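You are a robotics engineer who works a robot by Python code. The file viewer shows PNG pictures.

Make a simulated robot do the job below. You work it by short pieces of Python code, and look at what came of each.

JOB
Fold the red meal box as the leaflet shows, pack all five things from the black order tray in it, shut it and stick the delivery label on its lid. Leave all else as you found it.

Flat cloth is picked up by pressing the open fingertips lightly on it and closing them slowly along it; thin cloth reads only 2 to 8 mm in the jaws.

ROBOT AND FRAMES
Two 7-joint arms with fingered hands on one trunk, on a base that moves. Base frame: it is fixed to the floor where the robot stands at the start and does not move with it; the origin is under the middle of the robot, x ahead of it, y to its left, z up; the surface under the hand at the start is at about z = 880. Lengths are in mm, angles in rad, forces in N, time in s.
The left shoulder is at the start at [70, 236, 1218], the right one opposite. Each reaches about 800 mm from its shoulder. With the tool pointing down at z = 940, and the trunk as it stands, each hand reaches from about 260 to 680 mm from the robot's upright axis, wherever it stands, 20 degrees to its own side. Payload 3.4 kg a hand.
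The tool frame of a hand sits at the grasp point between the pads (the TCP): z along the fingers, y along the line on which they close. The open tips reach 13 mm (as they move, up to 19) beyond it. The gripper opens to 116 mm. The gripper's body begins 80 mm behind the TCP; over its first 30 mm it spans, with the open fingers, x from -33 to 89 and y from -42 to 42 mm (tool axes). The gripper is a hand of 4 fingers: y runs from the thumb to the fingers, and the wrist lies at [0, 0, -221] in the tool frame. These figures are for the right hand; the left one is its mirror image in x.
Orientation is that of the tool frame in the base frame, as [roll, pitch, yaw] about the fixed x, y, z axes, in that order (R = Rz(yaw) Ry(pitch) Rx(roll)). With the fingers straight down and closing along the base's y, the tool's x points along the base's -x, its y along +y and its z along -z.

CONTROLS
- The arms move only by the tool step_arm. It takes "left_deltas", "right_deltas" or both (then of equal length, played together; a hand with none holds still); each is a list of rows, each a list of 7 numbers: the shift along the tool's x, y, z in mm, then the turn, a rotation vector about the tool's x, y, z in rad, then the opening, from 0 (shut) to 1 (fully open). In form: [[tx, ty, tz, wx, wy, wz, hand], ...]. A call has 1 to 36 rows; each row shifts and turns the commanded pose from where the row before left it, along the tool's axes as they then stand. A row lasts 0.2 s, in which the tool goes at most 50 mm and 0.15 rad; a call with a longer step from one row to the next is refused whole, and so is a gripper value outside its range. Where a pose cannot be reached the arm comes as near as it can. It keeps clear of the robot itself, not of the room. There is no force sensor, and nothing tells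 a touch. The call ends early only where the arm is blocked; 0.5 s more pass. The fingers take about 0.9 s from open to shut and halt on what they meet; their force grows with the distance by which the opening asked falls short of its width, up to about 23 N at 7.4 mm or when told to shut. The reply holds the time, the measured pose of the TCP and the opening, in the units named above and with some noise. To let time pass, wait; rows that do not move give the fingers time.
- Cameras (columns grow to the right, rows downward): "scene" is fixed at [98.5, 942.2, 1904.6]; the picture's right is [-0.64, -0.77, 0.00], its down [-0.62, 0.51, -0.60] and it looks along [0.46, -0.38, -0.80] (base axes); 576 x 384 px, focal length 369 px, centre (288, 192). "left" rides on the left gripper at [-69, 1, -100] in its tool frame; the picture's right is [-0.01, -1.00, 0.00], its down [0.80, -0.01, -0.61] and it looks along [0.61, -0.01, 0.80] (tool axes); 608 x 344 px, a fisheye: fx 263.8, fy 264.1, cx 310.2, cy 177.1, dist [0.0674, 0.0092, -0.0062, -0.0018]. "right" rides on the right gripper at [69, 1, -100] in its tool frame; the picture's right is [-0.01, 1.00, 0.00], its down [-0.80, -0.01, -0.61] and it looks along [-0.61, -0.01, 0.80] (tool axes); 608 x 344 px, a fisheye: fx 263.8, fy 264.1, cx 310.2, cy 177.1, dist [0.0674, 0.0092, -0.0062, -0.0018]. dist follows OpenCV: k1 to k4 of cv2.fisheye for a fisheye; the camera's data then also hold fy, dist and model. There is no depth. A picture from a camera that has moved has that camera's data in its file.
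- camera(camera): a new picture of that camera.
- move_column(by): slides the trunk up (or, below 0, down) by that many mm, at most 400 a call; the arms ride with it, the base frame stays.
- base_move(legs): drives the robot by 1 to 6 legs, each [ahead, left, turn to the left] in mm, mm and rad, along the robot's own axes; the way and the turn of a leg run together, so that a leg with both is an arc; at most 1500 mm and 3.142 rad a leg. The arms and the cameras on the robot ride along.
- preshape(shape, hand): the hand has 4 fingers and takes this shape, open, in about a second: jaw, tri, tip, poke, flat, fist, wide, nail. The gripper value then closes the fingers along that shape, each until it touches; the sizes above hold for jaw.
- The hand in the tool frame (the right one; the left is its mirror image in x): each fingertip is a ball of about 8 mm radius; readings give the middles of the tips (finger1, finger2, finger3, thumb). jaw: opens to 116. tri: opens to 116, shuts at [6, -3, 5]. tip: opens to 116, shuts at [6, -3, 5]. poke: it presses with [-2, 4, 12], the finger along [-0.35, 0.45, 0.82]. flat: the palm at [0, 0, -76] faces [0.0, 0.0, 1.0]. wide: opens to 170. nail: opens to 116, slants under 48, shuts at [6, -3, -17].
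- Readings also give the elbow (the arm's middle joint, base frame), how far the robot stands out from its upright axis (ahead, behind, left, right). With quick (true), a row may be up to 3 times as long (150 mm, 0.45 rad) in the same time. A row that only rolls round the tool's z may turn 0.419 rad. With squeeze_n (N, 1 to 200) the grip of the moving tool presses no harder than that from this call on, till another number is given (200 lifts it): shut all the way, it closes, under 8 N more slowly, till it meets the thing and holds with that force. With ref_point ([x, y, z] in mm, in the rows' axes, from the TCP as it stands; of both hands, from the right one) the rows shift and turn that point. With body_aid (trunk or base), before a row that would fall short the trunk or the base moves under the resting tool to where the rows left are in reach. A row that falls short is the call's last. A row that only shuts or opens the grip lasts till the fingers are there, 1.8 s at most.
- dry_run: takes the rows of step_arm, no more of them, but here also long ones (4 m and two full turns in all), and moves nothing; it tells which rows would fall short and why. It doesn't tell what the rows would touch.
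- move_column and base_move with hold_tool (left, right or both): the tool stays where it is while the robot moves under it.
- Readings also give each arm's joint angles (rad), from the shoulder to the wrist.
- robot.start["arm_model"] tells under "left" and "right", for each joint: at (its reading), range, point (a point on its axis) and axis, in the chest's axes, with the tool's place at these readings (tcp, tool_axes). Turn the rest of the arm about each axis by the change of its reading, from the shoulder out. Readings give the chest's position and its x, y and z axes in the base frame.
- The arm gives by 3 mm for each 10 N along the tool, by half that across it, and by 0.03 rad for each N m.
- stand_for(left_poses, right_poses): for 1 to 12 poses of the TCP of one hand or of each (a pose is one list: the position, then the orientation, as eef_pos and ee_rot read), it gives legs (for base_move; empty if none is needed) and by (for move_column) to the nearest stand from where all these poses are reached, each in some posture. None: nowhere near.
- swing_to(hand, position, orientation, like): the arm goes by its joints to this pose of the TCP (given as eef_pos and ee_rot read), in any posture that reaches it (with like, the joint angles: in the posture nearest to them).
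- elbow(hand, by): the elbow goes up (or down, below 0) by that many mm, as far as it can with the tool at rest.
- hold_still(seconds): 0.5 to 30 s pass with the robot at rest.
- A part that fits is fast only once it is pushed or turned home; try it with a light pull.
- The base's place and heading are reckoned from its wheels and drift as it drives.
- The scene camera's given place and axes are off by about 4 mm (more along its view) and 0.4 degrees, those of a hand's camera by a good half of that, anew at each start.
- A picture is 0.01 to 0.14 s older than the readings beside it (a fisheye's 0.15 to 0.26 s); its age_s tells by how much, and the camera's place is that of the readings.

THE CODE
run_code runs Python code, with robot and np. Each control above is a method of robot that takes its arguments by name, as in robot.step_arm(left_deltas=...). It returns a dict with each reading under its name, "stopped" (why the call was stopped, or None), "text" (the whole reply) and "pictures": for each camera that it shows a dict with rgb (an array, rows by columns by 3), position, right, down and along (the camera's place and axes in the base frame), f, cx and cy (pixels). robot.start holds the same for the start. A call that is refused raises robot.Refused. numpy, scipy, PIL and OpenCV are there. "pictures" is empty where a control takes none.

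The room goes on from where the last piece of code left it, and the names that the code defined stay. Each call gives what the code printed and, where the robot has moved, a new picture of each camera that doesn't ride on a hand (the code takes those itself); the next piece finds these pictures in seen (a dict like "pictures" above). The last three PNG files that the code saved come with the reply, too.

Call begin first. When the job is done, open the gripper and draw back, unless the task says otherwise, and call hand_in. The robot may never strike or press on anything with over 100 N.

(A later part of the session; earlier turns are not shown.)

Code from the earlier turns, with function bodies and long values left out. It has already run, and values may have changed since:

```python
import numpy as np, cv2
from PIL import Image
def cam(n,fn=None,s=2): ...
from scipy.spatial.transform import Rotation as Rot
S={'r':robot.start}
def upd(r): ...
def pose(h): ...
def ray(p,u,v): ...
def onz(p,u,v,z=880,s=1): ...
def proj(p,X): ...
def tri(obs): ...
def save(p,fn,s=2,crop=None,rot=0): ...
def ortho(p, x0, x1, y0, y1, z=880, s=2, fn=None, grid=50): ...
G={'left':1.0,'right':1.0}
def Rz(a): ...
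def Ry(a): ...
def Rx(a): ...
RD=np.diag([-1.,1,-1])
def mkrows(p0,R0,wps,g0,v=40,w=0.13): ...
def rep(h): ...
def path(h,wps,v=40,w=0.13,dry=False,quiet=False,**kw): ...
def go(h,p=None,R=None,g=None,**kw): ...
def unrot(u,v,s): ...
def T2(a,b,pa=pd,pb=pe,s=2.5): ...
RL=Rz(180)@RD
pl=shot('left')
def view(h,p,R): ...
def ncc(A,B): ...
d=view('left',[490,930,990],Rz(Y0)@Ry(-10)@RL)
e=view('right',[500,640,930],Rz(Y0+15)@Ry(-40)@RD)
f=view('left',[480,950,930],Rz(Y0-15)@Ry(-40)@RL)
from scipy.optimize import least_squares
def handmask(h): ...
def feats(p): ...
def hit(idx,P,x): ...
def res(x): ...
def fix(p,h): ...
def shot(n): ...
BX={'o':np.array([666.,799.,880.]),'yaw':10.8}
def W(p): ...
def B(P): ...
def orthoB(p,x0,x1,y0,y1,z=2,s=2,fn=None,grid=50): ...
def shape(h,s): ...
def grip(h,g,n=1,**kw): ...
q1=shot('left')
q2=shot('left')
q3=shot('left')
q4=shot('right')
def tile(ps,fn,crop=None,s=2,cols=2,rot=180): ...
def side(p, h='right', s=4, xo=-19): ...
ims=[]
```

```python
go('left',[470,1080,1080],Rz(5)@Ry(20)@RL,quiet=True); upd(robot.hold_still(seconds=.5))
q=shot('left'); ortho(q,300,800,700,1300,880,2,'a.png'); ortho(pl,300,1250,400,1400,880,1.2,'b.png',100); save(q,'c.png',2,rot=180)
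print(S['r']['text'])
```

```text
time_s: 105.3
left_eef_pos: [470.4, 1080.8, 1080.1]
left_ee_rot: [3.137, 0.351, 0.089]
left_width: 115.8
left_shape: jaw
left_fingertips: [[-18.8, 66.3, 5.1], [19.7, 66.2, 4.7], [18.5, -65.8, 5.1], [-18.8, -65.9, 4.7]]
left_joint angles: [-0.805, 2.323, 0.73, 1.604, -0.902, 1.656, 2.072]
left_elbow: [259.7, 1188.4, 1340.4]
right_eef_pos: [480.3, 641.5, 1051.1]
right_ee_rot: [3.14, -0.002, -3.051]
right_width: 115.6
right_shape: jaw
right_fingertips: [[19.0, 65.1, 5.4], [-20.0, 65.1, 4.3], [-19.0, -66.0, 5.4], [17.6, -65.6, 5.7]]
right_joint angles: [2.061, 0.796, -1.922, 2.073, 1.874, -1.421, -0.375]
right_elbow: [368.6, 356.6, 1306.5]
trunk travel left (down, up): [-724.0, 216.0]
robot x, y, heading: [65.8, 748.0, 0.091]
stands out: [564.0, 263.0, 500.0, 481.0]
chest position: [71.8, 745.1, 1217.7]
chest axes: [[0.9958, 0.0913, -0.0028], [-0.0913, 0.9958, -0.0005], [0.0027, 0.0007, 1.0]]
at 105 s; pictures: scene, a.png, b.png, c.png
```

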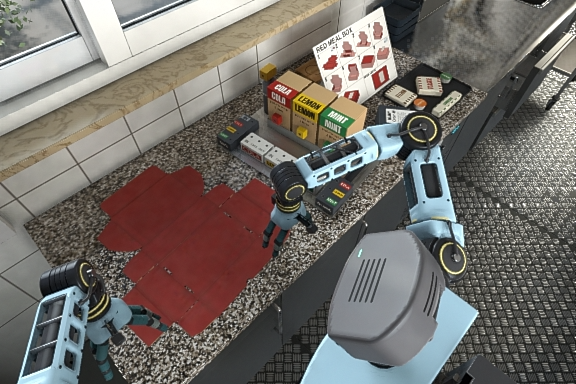

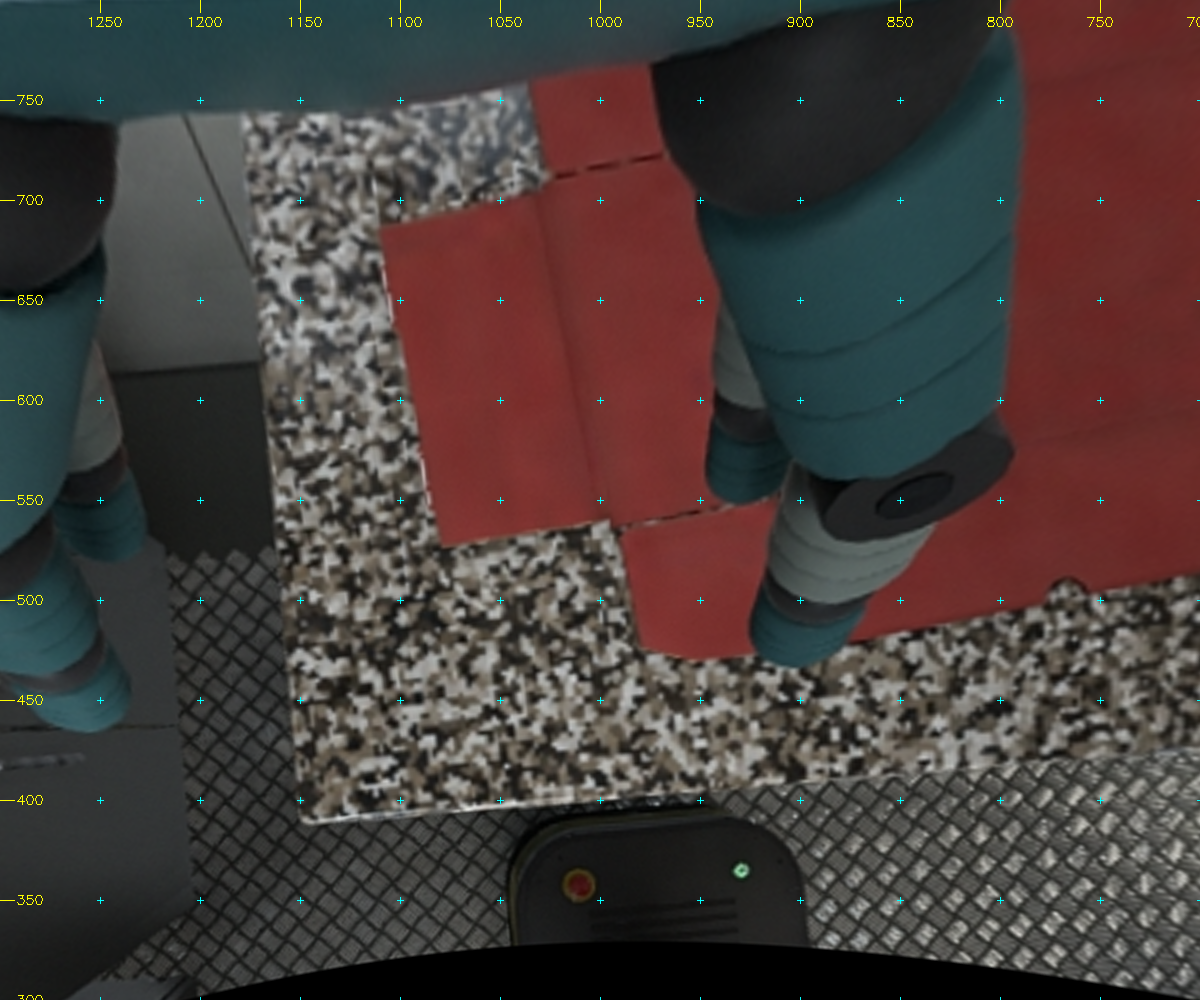

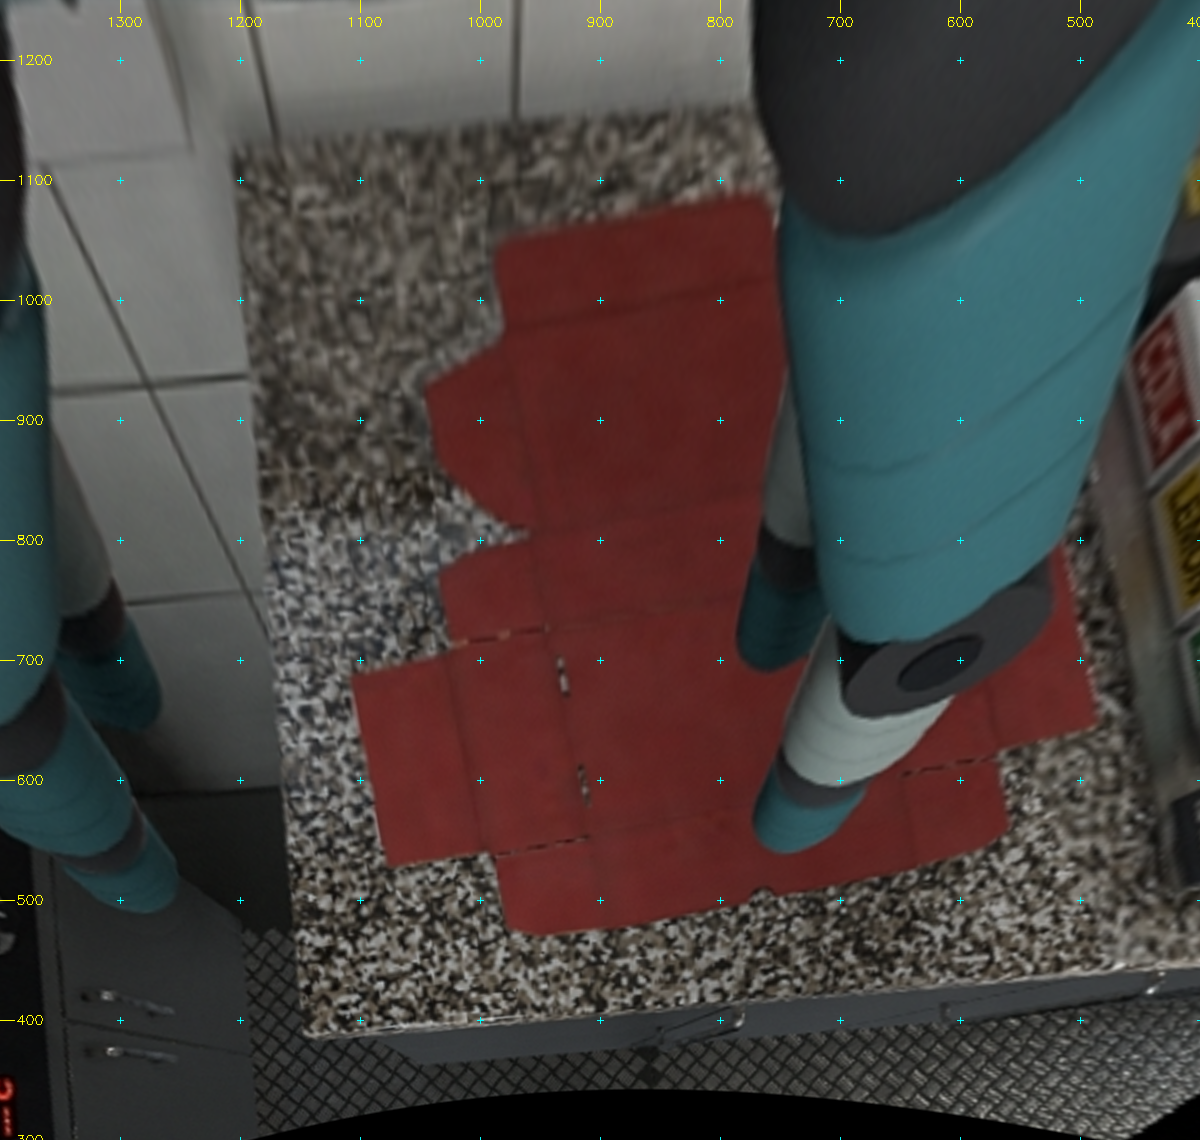

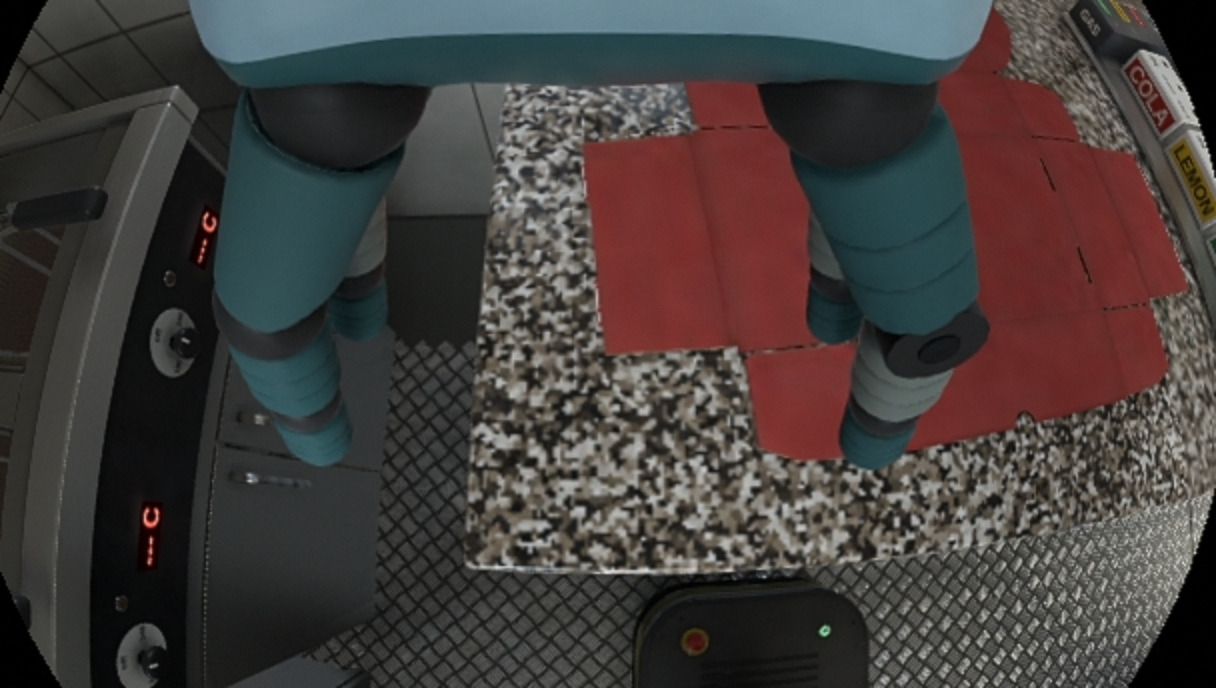

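```python
print('knob',tri([(q,*unrot(180,343,2)),(pl,*unrot(273,563,2.5))]))
print('handle tip',tri([(q,*unrot(103,200,2)),(pl,*unrot(232,414,2.5))]))
print('display',tri([(q,*unrot(151,517,2)),(pl,*unrot(214,723,2.5))]))
print('top edge', onz(q,*unrot(180,88,2),900),onz(q,*unrot(180,88,2),950),onz(q,*unrot(180,88,2),1000))
AM=robot.start['arm_model']
def fk(h,qq,full=False):
    m=AM[h]; T=np.eye(4); pts=[]
    for i in range(7):
        a=np.array(m['axis'][i]);a=a/np.linalg.norm(a);p=np.array(m['point'][i]); pts.append((T@np.r_[p,1])[:3])
        Rr=Rot.from_rotvec(a*(qq[i]-m['at'][i])).as_matrix(); Ti=np.eye(4);Ti[:3,:3]=Rr;Ti[:3,3]=p-Rr@p; T=T@Ti
    tcp=(T@np.r_[m['tcp'],1])[:3]; Rt=T[:3,:3]@np.array(m['tool_axes']).T
    return (tcp,Rt,np.array(pts)) if full else (tcp,Rt)
def chest():
    r=S['r']; return np.array(r['chest position']),np.array(r['chest axes']).T
for h in('left','right'):
    c0,Rc=chest(); t,Rt=fk(h,S['r'][h+'_joint angles']); print(c0+Rc@t,pose(h)[0],np.degrees(Rot.from_matrix((Rc@Rt).T@pose(h)[1]).magnitude()))
```

```text
knob (array([ 522.7, 1508.8,  768. ]), [1.3, 1.3])
handle tip (array([ 596.2, 1487.9,  930.3]), [0.3, 0.3])
display (array([ 347.2, 1503.5,  763.9]), [0.2, 0.2])
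top edge [ 736.9 1501.   900. ] [ 687.2 1430.3  950. ] [ 637.6 1359.7 1000. ]
[ 467.9 1077.7 1081.4] [ 470.4 1080.8 1080.1] 0.2690576668656563
[ 477.1  637.6 1050. ] [ 480.3  641.5 1051.1] 0.12626698568413716
at 105 s; pictures: none, as the robot has not moved
```

```python
CMD={}
def path(h,wps,v=40,w=0.13,dry=False,quiet=False,sync=True,**kw):
    p0,R0=pose(h) if (sync or h not in CMD) else CMD[h]
    rows,p,R,g=mkrows(p0,R0,wps,G[h],v,w)
    if dry:
        r=robot.dry_run(**{h+'_deltas':rows[:36]}); print(r['text'].split('\n')[0][:400]); return
    for i in range(0,len(rows),36):
        r=upd(robot.step_arm(**{h+'_deltas':rows[i:i+36]},**kw))
        G[h]=rows[i:i+36][-1][6]
        if r['stopped']: print('STOPPED',h,r['stopped']); break
    CMD[h]=(p,R) if not r['stopped'] else pose(h)
    pm,Rm=pose(h)
    if not quiet or r['stopped']: print(h,'atB',B(pm),'errB',(pm-p)@Rz(BX['yaw']),'rot %.1f'%np.degrees(Rot.from_matrix(R.T@Rm).magnitude()),'w',r[h+'_width'])
    return r
def RB(R): return Rz(BX['yaw'])@R
def pathB(h,wps,**kw):
    return path(h,[tuple([None if w[0] is None else W(w[0]),None if len(w)<2 or w[1] is None else RB(w[1])]+list(w[2:])) for w in wps],**kw)
def goB(h,p=None,R=None,g=None,**kw): return pathB(h,[(p,R,g)],**kw)
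def tipsB(h):
    p,R=pose(h); return B(p+np.array(S['r'][h+'_fingertips'])@R.T)
go('left',[420,1130,1100],Rz(5)@RL,quiet=True)
goB('right',[0,-30,100],RD); goB('right',[0,-30,30],RD); goB('right',[0,-30,20],RD)
for z in (17,15,13,11):
    goB('right',[0,-30,z],sync=False); print(tipsB('right').tolist().__repr__()[:0],tipsB('right')[:,2],S['r']['right_fingertips'])
```

```text
right atB [  0.1 -32.2 101. ] errB [ 0.1 -2.2  1. ] rot 0.4 w 115.6
right atB [  0.7 -30.1  29.2] errB [ 0.7 -0.1 -0.8] rot 0.4 w 115.6
right atB [ -2.2 -29.9  19.2] errB [-2.2  0.1 -0.8] rot 0.4 w 115.6
right atB [ -0.5 -29.3  17.3] errB [-0.5  0.7  0.3] rot 0.4 w 115.6
 [12.  13.1 11.8 11.5] [[19.0, 65.1, 5.4], [-20.0, 65.1, 4.3], [-19.0, -66.0, 5.4], [17.6, -65.6, 5.7]]
right atB [ -0.7 -28.7  16. ] errB [-0.7  1.3  1. ] rot 0.4 w 115.6
 [10.6 11.6 10.9 10.4] [[19.0, 65.1, 5.4], [-20.0, 65.1, 4.3], [-19.7, -67.0, 5.1], [17.6, -65.6, 5.7]]
right atB [ -0.4 -29.   15.6] errB [-0.4  1.   2.6] rot 0.4 w 115.6
 [11.3 10.6 11.4 10.5] [[19.6, 66.2, 4.3], [-19.1, 65.5, 4.9], [-18.9, -65.9, 4.2], [18.7, -66.3, 5.2]]
right atB [ -0.9 -29.2  14.5] errB [-0.9  0.8  3.5] rot 0.2 w 115.6
 [10.8  9.7  9.7  9.2] [[18.6, 66.9, 3.8], [-19.1, 65.5, 4.9], [-18.8, -67.0, 4.7], [18.7, -66.3, 5.2]]
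at 114 s; pictures: scene
```

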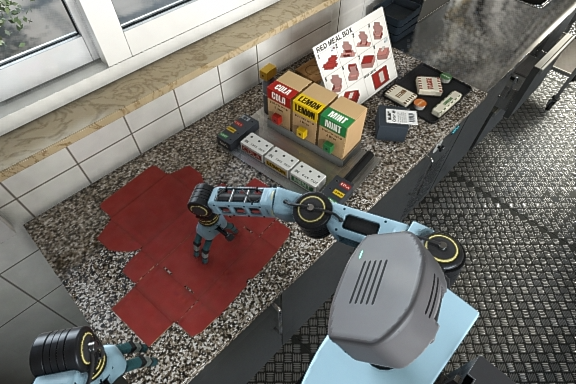

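```python
CC=np.array([387.,1149,880]); 
BX['o']=CC+Rz(4.8)@np.array([130,-255,0.]); BX['yaw']=4.8
goB('right',[0,-30,11.5],RD,sync=False,v=12)
goB('right',[0,-30,60],RD,sync=False)
goB('right',[-30,-100,200],Ry(15)@RD)
r=upd(robot.base_move(legs=[[-20,130,-0.007]])); print(r['stopped'],r['robot x, y, heading'],B([*r['robot x, y, heading'][:2],880]))
goB('right',[-30,-130,200],Ry(15)@RD); goB('left',[-30,150,200],Ry(15)@RL)
a=shot('right');b=shot('left')
orthoB(a,-200,260,-350,100,2,2,'a.png'); orthoB(b,-200,260,-100,350,2,2,'b.png')
```

```text
right atB [ -1.1 -30.3  13.4] errB [-1.1 -0.3  1.9] rot 0.4 w 114.8
right atB [ -3.1 -29.9  59.4] errB [-3.1  0.1 -0.6] rot 0.4 w 114.8
right atB [-28.  -99.4 200.1] errB [2.  0.6 0.1] rot 0.4 w 114.9
None [38.5, 875.9, 0.088] [-500.1   12.     0. ]
right atB [ -31.5 -131.4  198.2] errB [-1.5 -1.4 -1.8] rot 0.2 w 114.9
left atB [-36.5 162.6 202.3] errB [-6.5 12.6  2.3] rot 1.2 w 115.8
at 125 s; pictures: scene, a.png, b.png
```

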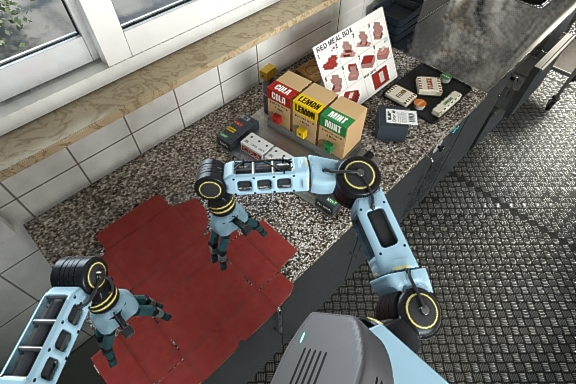

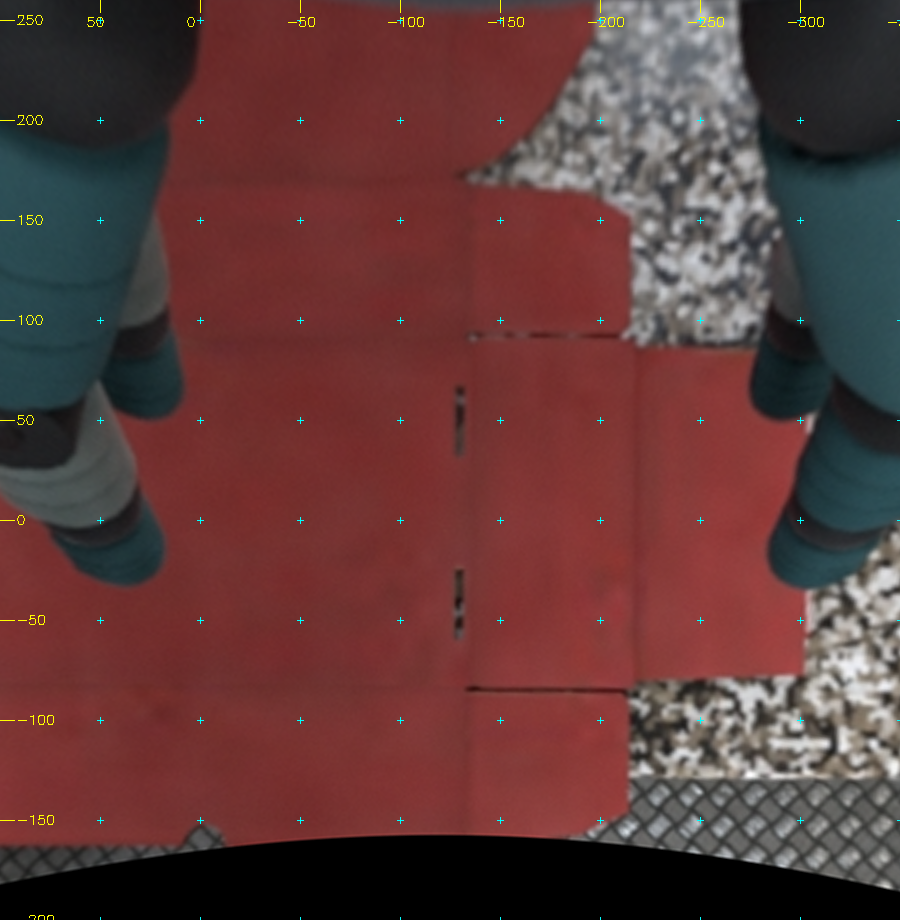

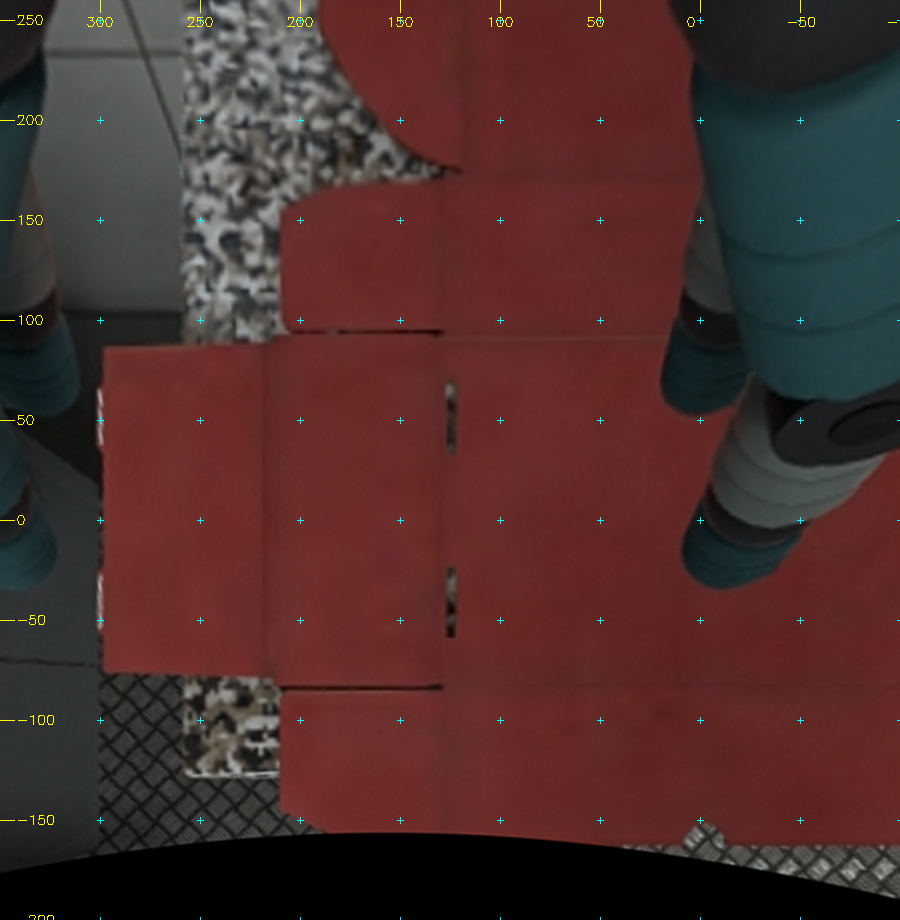

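```python
BX['o']=W([4,-2,0])
A0=dict(F=0,Bk=0,FL=0,FR=0,BL=0,BR=0,L=0,L1=0,L2=0,R=0,R1=0,R2=0,lid=0,T=0,DL=0,DR=0)
ANG=dict(A0)
def hinge(p,ax,a):
    T=np.eye(4);R=Rot.from_rotvec(np.array(ax,float)*np.radians(a)).as_matrix();T[:3,:3]=R;T[:3,3]=np.array(p)-R@np.array(p);return T
def panels(**kw):
    a=dict(ANG);a.update(kw);z=.8;P={};TT={}
    def add(n,T,pts): P[n]=np.array([(T@np.array([x,y,z,1]))[:3] for x,y in pts]);TT[n]=T
    I=np.eye(4); add('floor',I,[(-86.5,-133),(86.5,-133),(86.5,133),(-86.5,133)])
    TF=hinge((-86.5,0,z),(0,1,0),a['F']);TB=hinge((86.5,0,z),(0,-1,0),a['Bk'])
    add('F',TF,[(-86.5,-131),(-166.5,-131),(-166.5,131),(-86.5,131)]);add('Bk',TB,[(86.5,-131),(167,-131),(167,131),(86.5,131)])
    TL=TB@hinge((167,0,z),(0,-1,0),a['lid']);add('lid',TL,[(167,-123),(337,-123),(337,123),(167,123)])
    add('T',TL@hinge((337,0,z),(0,-1,0),a['T']),[(337,-121),(400,-119),(412,-107),(412,107),(400,119),(337,121)])
    for s,n in((1,'L'),(-1,'R')):
        for e,w,Tw in((-1,'F',TF),(1,'B',TB)):
            add(w+n,Tw@hinge((0,s*131,z),(s,0,0),a[w+n]),[(e*89,s*131),(e*89,s*212),(e*148,s*212),(e*160,s*189),(e*164,s*131)])
        T0=hinge((0,s*133,z),(s,0,0),a[n]);add(n,T0,[(-86,s*133),(-86,s*213),(86,s*213),(86,s*133)])
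        T1=T0@hinge((0,s*213,z),(s,0,0),a[n+'1']);add(n+'1',T1,[(-83,s*213),(-83,s*219.5),(83,s*219.5),(83,s*213)])
        T2=T1@hinge((0,s*219.5,z),(s,0,0),a[n+'2']);add(n+'2',T2,[(-83,s*219.5),(-80,s*300),(80,s*300),(83,s*219.5)])
        add('D'+n,TL@hinge((0,s*123,z),(s,0,0),a['D'+n]),[(171,s*123),(178,s*148),(200,s*172),(238,s*196),(303,s*196),(328,s*123)])
    panels.T=TT
    return P
def overlay(p,s=2.5,crop=None,only=None,**kw):
    im=cv2.resize(p['rgb'],None,fx=s,fy=s,interpolation=cv2.INTER_CUBIC); im=np.clip(255*(im/255.)**.8,0,255).astype(np.uint8)
    for n,pts in panels(**kw).items():
        if only and n not in only: continue
        pp=np.concatenate([np.linspace(pts[i],pts[(i+1)%len(pts)],12) for i in range(len(pts))])
        if ((W(pp)-p['position'])@p['along']).min()<5: continue
        uv=(proj(p,W(pp))+.5)*s-.5
        cv2.polylines(im,[np.round(uv*8).astype(np.int32)],True,(255,255,0),1,cv2.LINE_AA,3)
    if p.get('model')=='fisheye': im=im[::-1,::-1]
    if crop: im=im[crop[1]:crop[3],crop[0]:crop[2]]
    return np.ascontiguousarray(im)
def ov(p,fn,**kw): Image.fromarray(overlay(p,**kw)).save(fn)
def fingerpts(ty,tz):
    b=np.array([22.,-85]);t=np.array([ty,tz],float);d=np.linalg.norm(t-b);m=(b+t)/2;u=(t-b)/d;hh=np.sqrt(max(50.5**2-d*d/4,0));k=m+hh*np.array([u[1],-u[0]]);return b,k,t
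def handsph(h,ty=5,tz=5):
    b,k,t=fingerpts(ty,tz);out=[];m=1 if h=='right' else -1
    for sx in(19,-19):
        for sy in(1,-1):
            for f in np.linspace(0,1,7): q=t+(k-t)*f; out.append([sx,sy*q[0],q[1],8+2*f,0 if f<.2 else 1])
            out.append([sx,sy*k[0],k[1],11,1])
            for f in np.linspace(0.2,1,5): q=k+(b-k)*f; out.append([sx,sy*q[0],q[1],11,1])
    for x in(-18,0,18):
        for y in(-27,-9,9,27):
            for z in(-95,-115): out.append([x,y,z,15,2])
    for z in(-145,-170,-195): out.append([0,0,z,38,2])
    out.append([0,0,-221,50,2])
    for x,z in((74,-104),(60,-125),(45,-140)):
        for y in(-14,14): out.append([m*x,y,z,16,3])
    return np.array(out,float)
def ptpoly(X,poly):
    n=np.cross(poly[1]-poly[0],poly[2]-poly[0]);n/=np.linalg.norm(n);d=(X-poly[0])@n;ins=np.ones(len(X),bool);de=np.full(len(X),1e9)
    for i in range(len(poly)):
        a,b=poly[i],poly[(i+1)%len(poly)];e=b-a;ins&=np.cross(e,X-a)@n>=0
        t=np.clip((X-a)@e/(e@e),0,1);de=np.minimum(de,np.linalg.norm(X-a-t[:,None]*e,axis=1))
    return np.where(ins,np.abs(d),de)
def clear(h,p,R,ty=5,tz=5,lim=15,**kw):
    sp=handsph(h,ty,tz);X=np.array(p)+sp[:,:3]@R.T;o=[]
    for n,poly in panels(**kw).items():
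        d=ptpoly(X,poly)-sp[:,3]-.8;i=d.argmin()
        if d[i]<lim:o.append('%s %.0f%s'%(n,d[i],'tfbc'[int(sp[i,4])]))
    U=(W(X)-CC)@Rz(4.8); d=np.linalg.norm(np.maximum(np.stack([-U[:,0],U[:,1],U[:,2]],1),0),axis=1)+np.minimum(np.max(np.stack([-U[:,0],U[:,1],U[:,2]],1),1),0)-sp[:,3];i=d.argmin()
    if d[i]<lim:o.append('counter %.0f%s'%(d[i],'tfbc'[int(sp[i,4])]))
    return ', '.join(o)
def handdist(pl_,Rl,pr_,Rr,tl=(5,5),tr=(5,5)):
    a=handsph('left',*tl);b=handsph('right',*tr);Xa=np.array(pl_)+a[:,:3]@Rl.T;Xb=np.array(pr_)+b[:,:3]@Rr.T
    return (np.linalg.norm(Xa[:,None]-Xb[None],axis=2)-a[:,3,None]-b[None,:,3]).min()
def ik(h,pB,R_,n=40,seed=0):
    c0,Rc=chest();p=Rc.T@(W(pB)-c0);R=Rc.T@RB(R_);rg=np.array(AM[h]['range']);rs=np.random.RandomState(seed);out=[]
    mid=rg.mean(1);half=(rg[:,1]-rg[:,0])/2
    def f(q):
        t,Rt=fk(h,q);return np.r_[(t-p),200*Rot.from_matrix(R.T@Rt).as_rotvec(),3*((q-mid)/half)**3]
    for i in range(n):
        s=least_squares(f,mid+half*rs.uniform(-.8,.8,7),bounds=(rg[:,0],rg[:,1]),max_nfev=60)
        if np.linalg.norm(s.fun[:6])<2 and not any(np.abs(s.x-o[1]).max()<.25 for o in out): out.append((np.min(np.minimum(s.x-rg[:,0],rg[:,1]-s.x)),s.x,B(c0+Rc@fk(h,s.x,True)[2][3])))
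    out.sort(key=lambda o:-o[0])
    for o in out[:4]: print('  margin %.2f'%o[0],np.round(o[1],2).tolist(),'elbowB',o[2])
    return out
rep('left');rep('right')
ik('left',[20,60,14],RL,12);ik('right',[20,-60,14],RD,12)
ov(a,'a.png');ov(shot('scene'),'b.png',s=3,crop=(100,450,1100,1152))
```

```text
left [ 487.9 1064.7 1082.3] x [0.97, 0.08, -0.24] y [0.08, -1.0, 0.0] z [-0.24, -0.02, -0.97] w 115.8 q [-1.15, 2.55, 1.24, 1.52, -1.04, 1.66, 2.44]
right [ 519.5  771.2 1078.3] x [-0.96, -0.08, 0.26] y [-0.08, 1.0, 0.0] z [-0.26, -0.02, -0.97] w 114.9 q [1.88, 0.56, -1.77, 1.46, 2.03, -1.74, -0.69]
  margin 0.59 [1.38, 0.27, -1.62, 1.25, 1.43, -1.42, -0.58] elbowB [-167.7  295.   286.1]
  margin 0.43 [1.44, 0.27, -1.71, 1.25, -1.64, 1.37, 2.57] elbowB [-165.2  293.8  299.1]
  margin 0.39 [1.15, 0.24, -1.27, 1.25, 1.12, -1.61, -0.64] elbowB [-182.   288.5  235. ]
  margin 0.59 [1.39, 0.35, -1.62, 1.31, 1.43, -1.41, -0.6] elbowB [-172.9 -290.4  286.8]
  margin 0.46 [1.44, 0.35, -1.71, 1.31, -1.64, 1.37, 2.54] elbowB [-170.4 -289.3  299.3]
  margin 0.26 [0.98, 0.25, -1.01, 1.31, 0.91, -1.74, -0.74] elbowB [-200.5 -267.5  200.3]
  margin 0.00 [0.61, -0.4, -0.05, 1.31, 2.82, 1.95, 1.73] elbowB [-267.  -114.5  148.2]
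at 125 s; pictures: a.png, b.png
```

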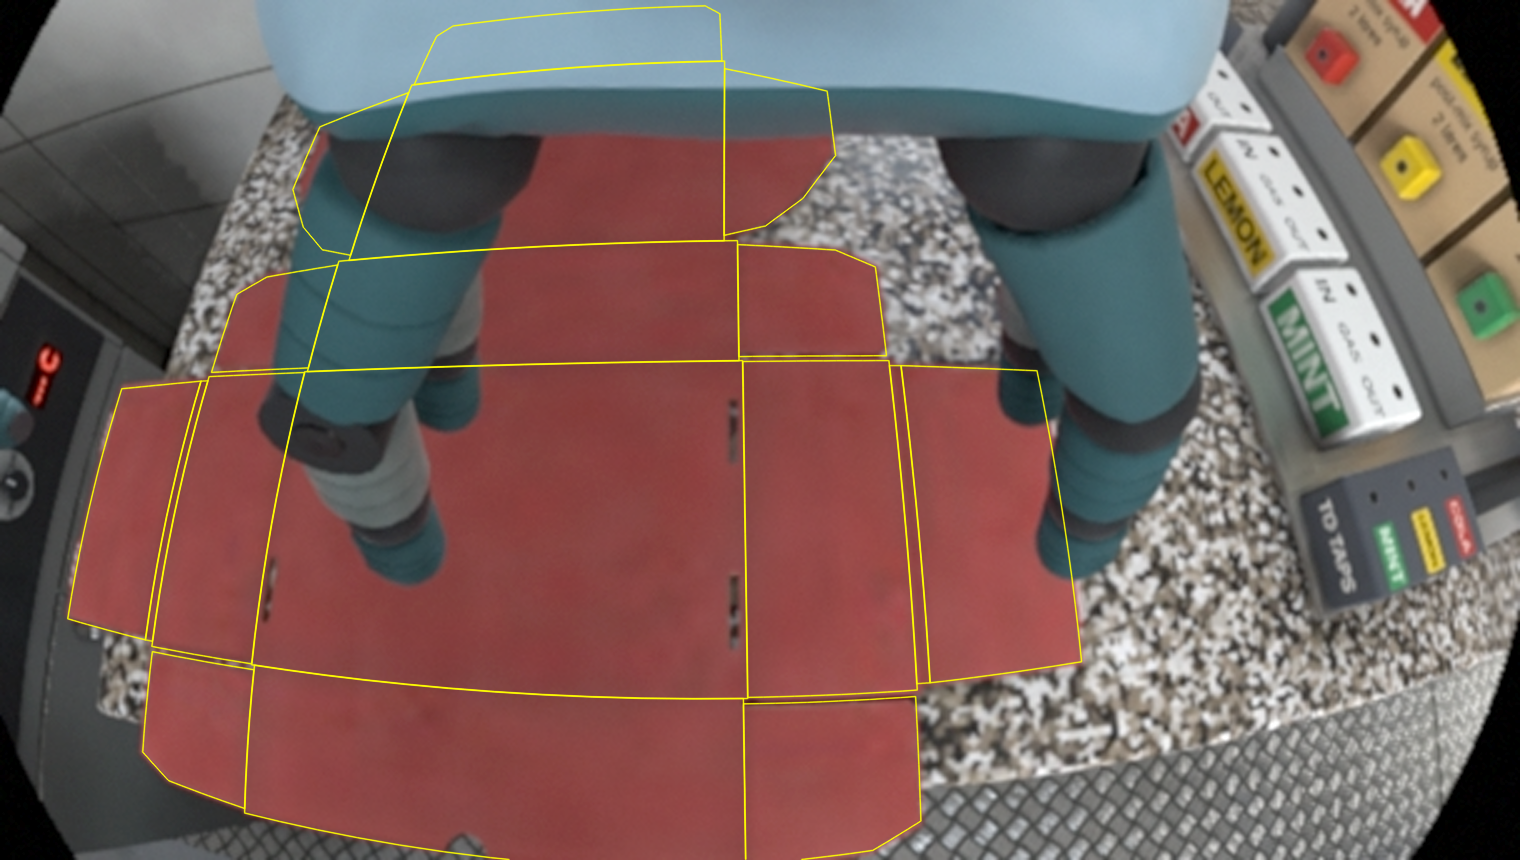

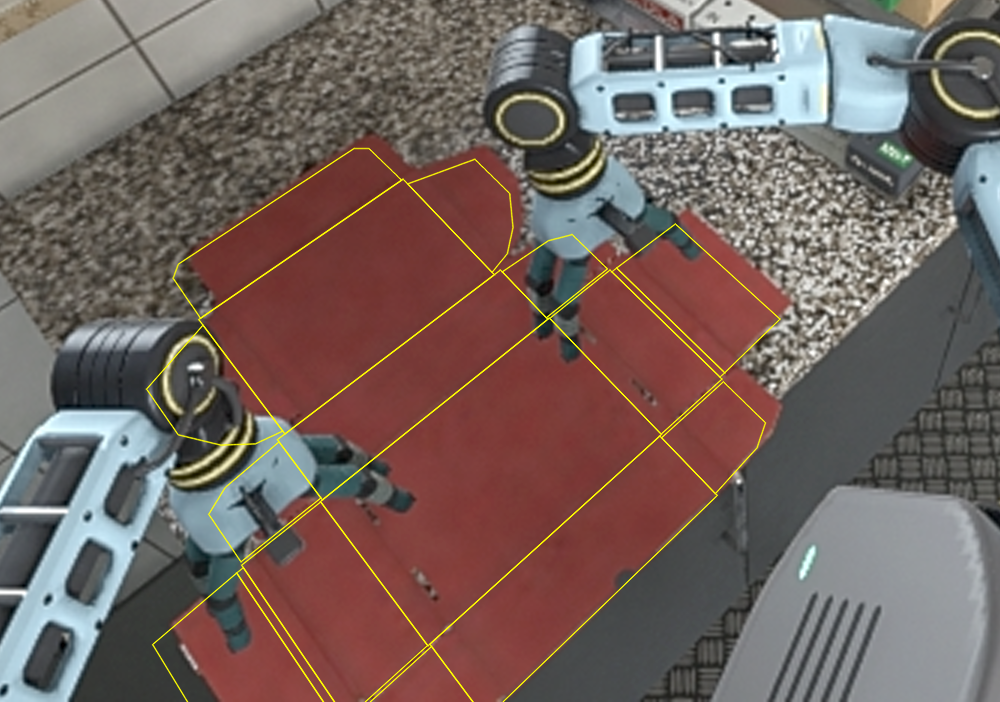

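```python
def fitscene(obs,full=False):
    p=upd(robot.camera(camera='scene'))['pictures']['scene']
    Rc=np.stack([p['right'],p['down'],p['along']],1)
    def mk(x):
        Rn=Rot.from_rotvec(x[3:]/1000).as_matrix()@Rc; q=dict(p); q['position']=p['position']+x[:3]; q['right'],q['down'],q['along']=Rn.T; return q
    s=least_squares(lambda x:np.r_[np.concatenate([(proj(mk(x),W(P))-np.array(uv))/.4 for P,uv in obs]),x/np.array([25,25,5,7,7,15])],np.zeros(6)); print(s.x,s.fun[:-6]*.4); SC['x']=s.x
SC={'x':np.zeros(6)}
def shot(n):
    p=fix(upd(robot.camera(camera=n))['pictures'][n],n)
    if n=='scene':
        x=SC['x'];Rn=Rot.from_rotvec(x[3:]/1000).as_matrix()@np.stack([p['right'],p['down'],p['along']],1);p['position']=p['position']+x[:3];p['right'],p['down'],p['along']=Rn.T
    return p
cv=lambda u,v:((u+100.5)/3-.5,(v+450.5)/3-.5)
fitscene([((-80,-300,1),cv(791,301)),((80,-300,1),cv(688,209)),((80,300,1),cv(172,628)),((-45,-127,1),cv(645,392)),((-45,127,1),cv(425,584)),((-161,0,1),cv(626,579)),((409,-116,1),cv(372,134))])
goB('right',[-60,-260,260],RD,quiet=True); goB('left',[-40,260,280],RL,quiet=True)
def swing(h,pB,R,like=None):
    kw={} if like is None else {'like':[float(x) for x in like]}
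    r=upd(robot.swing_to(hand=h,position=W(pB).tolist(),orientation=Rot.from_matrix(RB(R)).as_euler('xyz').tolist(),**kw)); print(r['stopped']); rep(h)
try: swing('left',[-60,230,280],RL,[2.0,0.7,-1.8,1.6,2.0,-1.7,-0.5])
except robot.Refused as ex: print(ex)
ov(shot('scene'),'b.png',s=3,crop=(100,450,1100,1152))
```

```text
[  3.8  29.4  -4.8  -4.    3.4 -10.5] [ 0.7  0.3 -0.3 -0.   0.2  0.2 -0.3  0.   0.4  0.7 -0.9 -0.9  0.2 -0.3]
None
left [ 463.2 1127.5 1160.6] x [1.0, 0.08, 0.0] y [0.08, -1.0, -0.0] z [0.0, 0.0, -1.0] w 115.9 q [2.21, 0.89, -1.84, 1.8, 2.0, -1.71, -0.68]
at 133 s; pictures: scene, b.png
```

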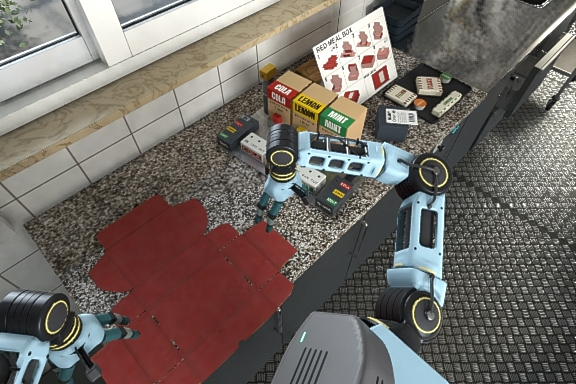

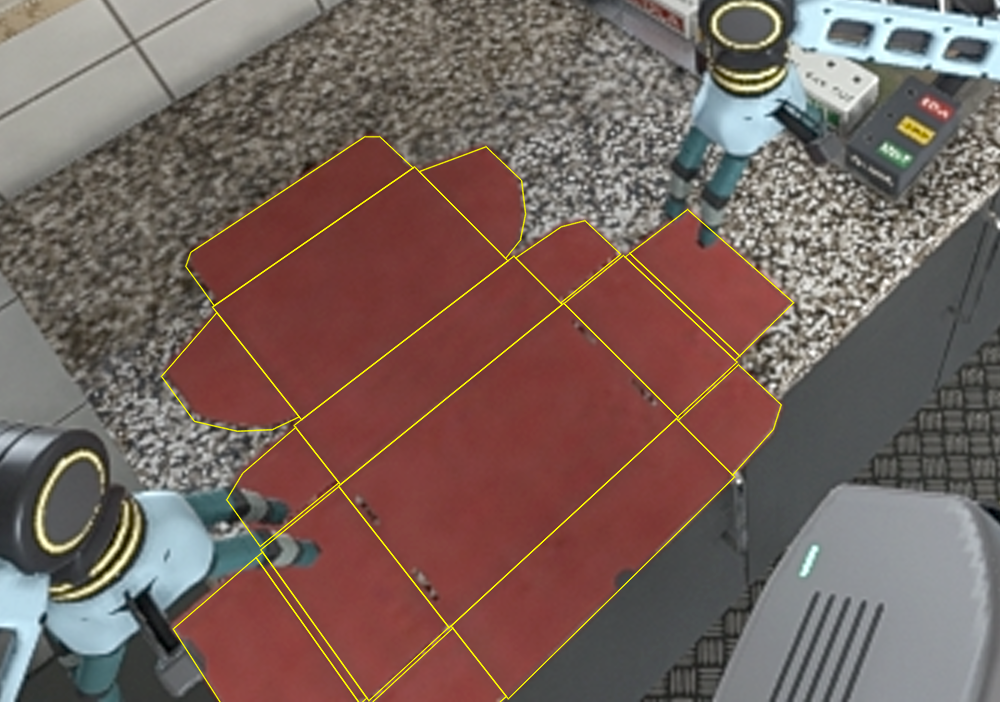

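```python
def tcp_for(pt,R,loc): return np.array(pt,float)-R@np.array(loc,float)
def Fpose(th,r=68,Y=-60,pit=70):
    t=np.radians(th);c=np.array([-86.5-r*np.cos(t)-9*np.sin(t),Y,.8+r*np.sin(t)-9*np.cos(t)]);R=Ry(-pit)@RD
    return tcp_for(c,R,[-19,0,5]),R
HOLD=(np.array([35,75,11.5]),Rz(-90)@RL)
for th in (-10,0,20,45,70,90,110,125):
    p,R=Fpose(th,r=70 if th<30 else 65,pit=75 if th<80 else 62); print(th,p,clear('right',p,R,F=max(th,0)),'| hold:',clear('left',*HOLD,37,5,F=max(th,0)),'hd %.0f'%handdist(*HOLD,p,R,(37,5)))
ik('right',*Fpose(-10,70,pit=75),n=8);ik('right',*Fpose(110,pit=62),n=8);ik('left',*HOLD,n=8);
```

```text
-10 [-163.6  -60.   -37.3] F 7f, counter 12t | hold: floor -3t, Bk 7t, counter -2t hd 173
0 [-166.2  -60.   -25.3] F -3f, counter 14t | hold: floor -3t, Bk 7t, counter -2t hd 171
20 [-165.1  -60.    -0.8] F 0t | hold: floor -3t, Bk 7t, counter -2t hd 163
45 [-148.6  -60.    23.3] F 0t, counter 7t | hold: floor -3t, Bk 7t, counter -2t hd 147
70 [-126.9  -60.    41.7] F 0t, counter 14t | hold: floor -3t, Bk 7t, counter -2t hd 131
90 [-108.8  -60.    51.4] F 0t | hold: floor -3t, Bk 7t, counter -2t hd 118
110 [-86.1 -60.   50.5] F 0t | hold: floor -3t, Bk 7t, counter -2t hd 104
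125 [-69.9 -60.   44.8] F -4t | hold: floor -3t, Bk 7t, counter -2t hd 93
  margin 0.52 [-0.55, 0.34, -0.83, 1.99, -1.58, -0.88, 0.02] elbowB [-555.1 -293.8  101.9]
  margin 0.52 [-0.26, 0.52, -1.13, 1.99, -1.37, -1.17, 0.05] elbowB [-486.  -335.4   92.9]
  margin 0.20 [-0.93, -0.2, -0.42, 1.99, 0.71, 0.32, -2.68] elbowB [-631.4 -155.9  158.9]
  margin 0.21 [0.01, 0.46, -0.98, 2.31, -0.68, -1.36, -0.52] elbowB [-415.3 -323.1   83. ]
  margin 0.21 [-0.38, 0.12, -0.69, 2.31, 2.33, 1.04, 2.26] elbowB [-515.7 -236.2   76.1]
  margin 0.65 [1.44, 0.27, -1.72, 1.19, -1.62, 1.35, 0.93] elbowB [-165.1  295.2  299.7]
  margin 0.60 [1.38, 0.28, -1.62, 1.19, 1.44, -1.4, -2.22] elbowB [-167.5  296.5  286.7]
  margin 0.00 [0.68, -0.4, -0.04, 1.19, 2.85, 1.9, 0.2] elbowB [-253.8  141.3  161.2]
at 133 s; pictures: none, as the robot has not moved
```

```python
def settle(h,p,R,n=2,tol=1.0):
    for i in range(n):
        upd(robot.hold_still(seconds=.5))
        if np.linalg.norm(B(pose(h)[0])-p)<tol: break
        goB(h,p,R,quiet=True)
    CMD[h]=(W(p),RB(R))
Rh=Rz(-90)@RL
goB('left',[25,85,150],Rh,.6); goB('left',[25,85,28],Rh); settle('left',[25,85,28],Rh); goB('left',[25,85,12.5],sync=False,v=8)
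p,R=Fpose(-12,70,pit=75)
wps=[([-150,-160,150],Ry(-40)@RD,0),([-205,-70,60],R),([-205,-60,p[2]],R),(p,R)]
pathB('right',wps,dry=True)
```

```text
left atB [ 24.6  85.4 149.2] errB [-0.4  0.4 -0.8] rot 0.3 w 69.4
left atB [25.6 84.2 28. ] errB [ 0.6 -0.8  0. ] rot 0.4 w 69.4
left atB [23.4 85.  15.7] errB [-1.6  0.   3.2] rot 0.5 w 69.4
right hand would fall short: row 4, 5, 6, 7, 8, 9, 10, 11, 12, 13, 14 (row 4: joint 4 at its end (1 is at the shoulder); short by 9.0 mm and 0.035 rad; another posture of the arm reaches the last pose; with body_aid the robot looks for a place from which the rows are in reach)
at 141 s; pictures: scene
```

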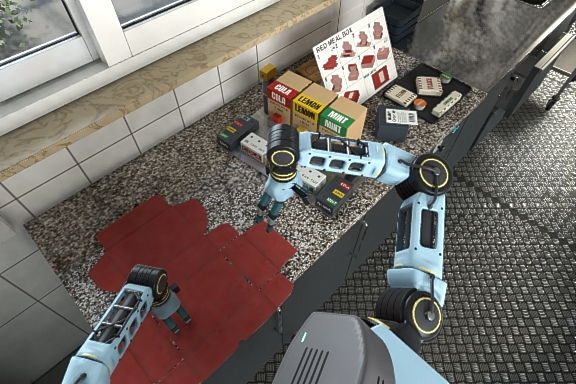

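```python
def simswing(h,q1,n=9):
    q0=np.array(S['r'][h+'_joint angles']);c0,Rc=chest()
    for f in np.linspace(0,1,n):
        t,Rt,pts=fk(h,q0+(np.array(q1)-q0)*f,True); print('   tcp',B(c0+Rc@t),'wrist',B(c0+Rc@pts[5]),'elb',B(c0+Rc@pts[3]))
o=ik('right',[-150,-200,100],Ry(-70)@RD,n=14); simswing('right',o[0][1])
```

```text
Traceback (most recent call last):
  File "code28", line 6, in <module>
    o=ik('right',[-150,-200,100],Ry(-70)@RD,n=14); simswing('right',o[0][1])
                                                                    ~^^^
IndexError: list index out of range
at 141 s; pictures: none, as the robot has not moved
```

```python
goB('left',[25,85,25],sync=False,quiet=True)
r=upd(robot.move_column(by=100,hold_tool='both')); print(r['stopped']); print(B(pose('left')[0]),B(pose('right')[0]))
pathB('right',wps,dry=True)
o=ik('right',[-150,-150,100],Ry(-70)@RD,n=14); simswing('right',o[0][1])
```

```text
None
[23.1 85.4 22.7] [ -60.7 -259.9  260.8]
right hand would fall short: row 4, 5, 6, 7, 8, 9, 10, 11, 12, 13, 14 (row 4: joint 4 at its end (1 is at the shoulder); short by 10.0 mm and 0.035 rad; another posture of the arm reaches the last pose; with body_aid the robot looks for a place from which the rows are in reach)
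  margin 0.18 [-0.23, 0.91, -1.05, 2.34, -1.07, -1.2, 0.03] elbowB [-463.  -426.5  249.2]
  margin 0.18 [-0.66, 0.63, -0.61, 2.34, -1.18, -0.85, -0.16] elbowB [-557.3 -372.2  237.6]
  margin 0.18 [-0.92, 0.17, -0.35, 2.34, 1.95, 0.41, 2.68] elbowB [-632.3 -261.7  247.9]
  margin 0.04 [-1.06, -0.36, -0.18, 2.34, -2.42, 0.14, 0.45] elbowB [-641.  -122.9  285.9]
   tcp [ -62.1 -263.2  259.7] wrist [ -62.9 -264.4  481.1] elb [-296.7 -460.   478.8]
   tcp [ -44.8 -273.9  194.5] wrist [ -70.1 -240.4  411.9] elb [-283.5 -455.8  443.7]
   tcp [ -35.  -271.   140.7] wrist [ -91.3 -218.8  348.3] elb [-279.8 -451.6  404.7]
   tcp [ -33.9 -255.4   98.5] wrist [-124.  -199.8  293. ] elb [-286.8 -447.4  364.5]
   tcp [ -42.6 -230.9   69.8] wrist [-165.2 -183.7  248. ] elb [-304.9 -443.1  326.2]
   tcp [ -60.5 -203.3   56. ] wrist [-211.9 -170.6  214.1] elb [-333.4 -438.9  292.8]
   tcp [ -85.7 -178.6   57.4] wrist [-261.1 -160.6  191.3] elb [-370.8 -434.7  267.3]
   tcp [-116.2 -160.5   72.9] wrist [-310.5 -153.7  178.9] elb [-415.  -430.6  252.2]
   tcp [-150. -150.  100.] wrist [-358.1 -149.9  175.7] elb [-463.  -426.5  249.2]
at 144 s; pictures: scene
```

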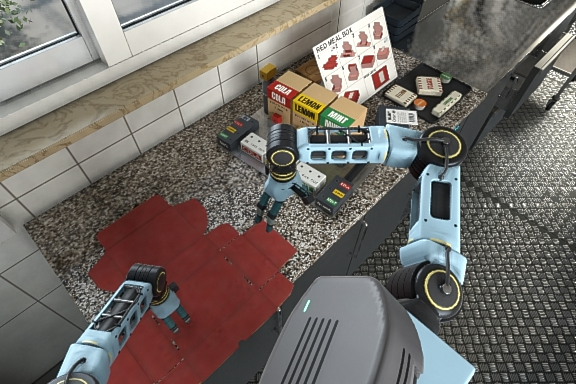

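```python
p,R=Fpose(-12,70,pit=75)
wps=[([-110,-160,70],RD,0),([-130,-100,55],Ry(-45)@RD),([-205,-60,25],R),([-205,-60,p[2]],R),(p,R)]
pathB('right',wps,dry=True)
pathB('right',wps+[Fpose(th,r=70 if th<30 else 65,pit=75 if th<80 else 62) for th in (20,45,70,90,110)],dry=True,v=50,w=.15)
```

```text
every row is in reach
every row is in reach
at 144 s; pictures: scene
```

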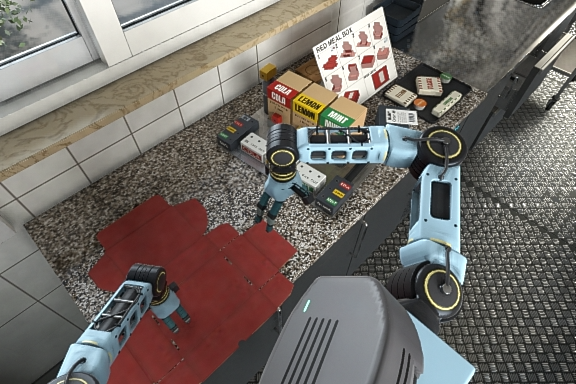

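```python
goB('left',[25,85,28],Rh,quiet=True); settle('left',[25,85,28],Rh); goB('left',[25,85,12.5],sync=False,v=8)
pathB('right',wps[:4],v=30); settle('right',[-205,-60,p[2]],R); goB('right',p,R,sync=False,v=15)
def look(*hs,s=2,**kw):
    for i,h in enumerate(hs):
        q=shot(h); LP[h]=q
        if h=='scene': ov(q,'s.png',s=3,crop=(100,400,1100,1152),**kw)
        else: ov(q,h+'.png',s=s,**kw)
LP={}
look('right','left')
```

```text
left atB [24.7 84.2 15.4] errB [-0.3 -0.8  2.9] rot 0.4 w 69.1
right atB [-203.1  -59.7  -41.2] errB [ 1.9  0.3 -1.6] rot 0.5 w 0.0
right atB [-162.9  -61.7  -40.6] errB [-0.  -1.7 -1. ] rot 0.3 w 0.0
at 157 s; pictures: scene, right.png, left.png
```

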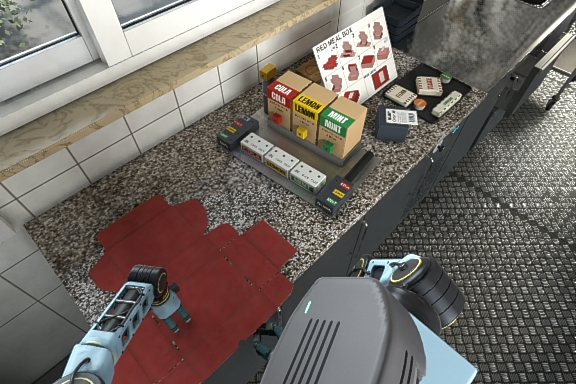

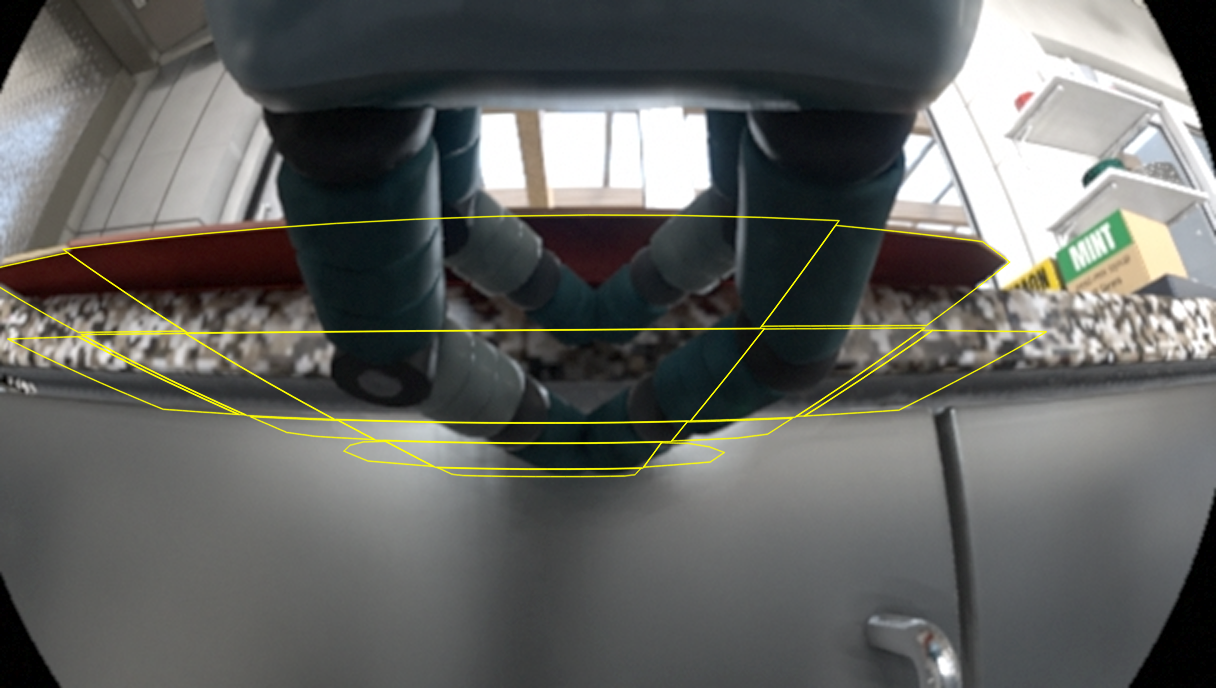

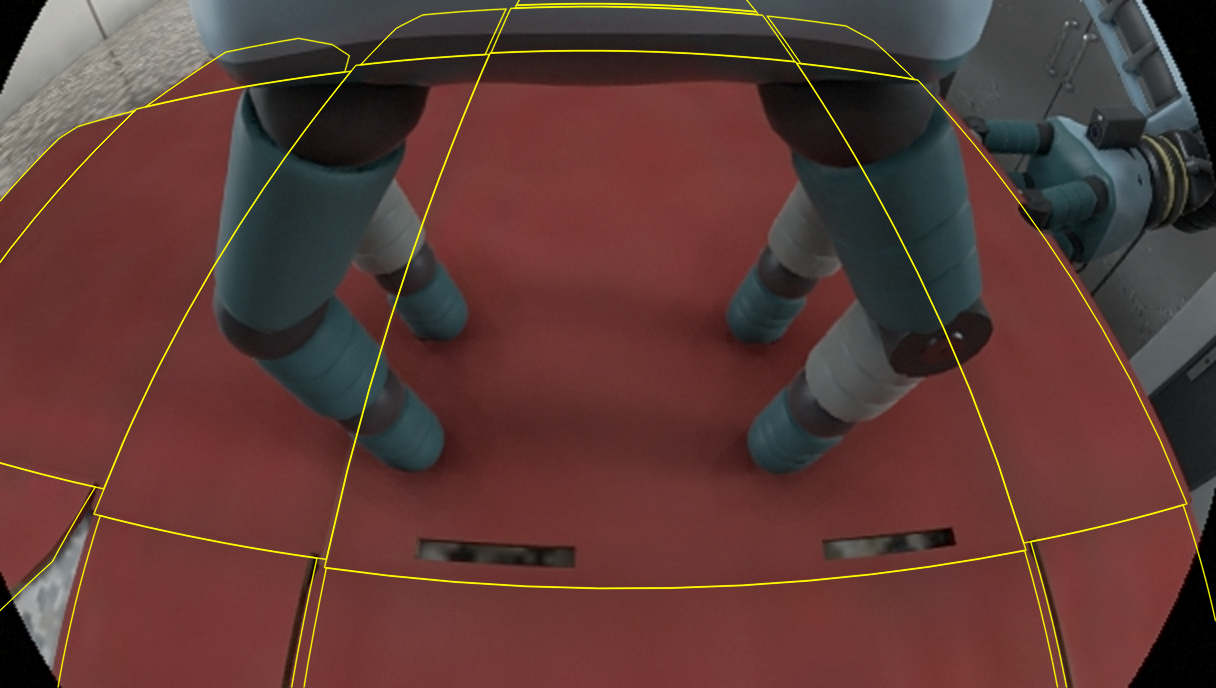

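```python
pathB('right',[Fpose(th,r=70 if th<30 else 66,pit=75) for th in (0,10,20,30,40,50,60)],sync=False,v=8)
look('left','scene',F=60)
```

```text
right atB [-139.6  -62.6   34.1] errB [-2.5 -2.6 -2.3] rot 0.6 w 0.0
at 161 s; pictures: scene, left.png, s.png
```

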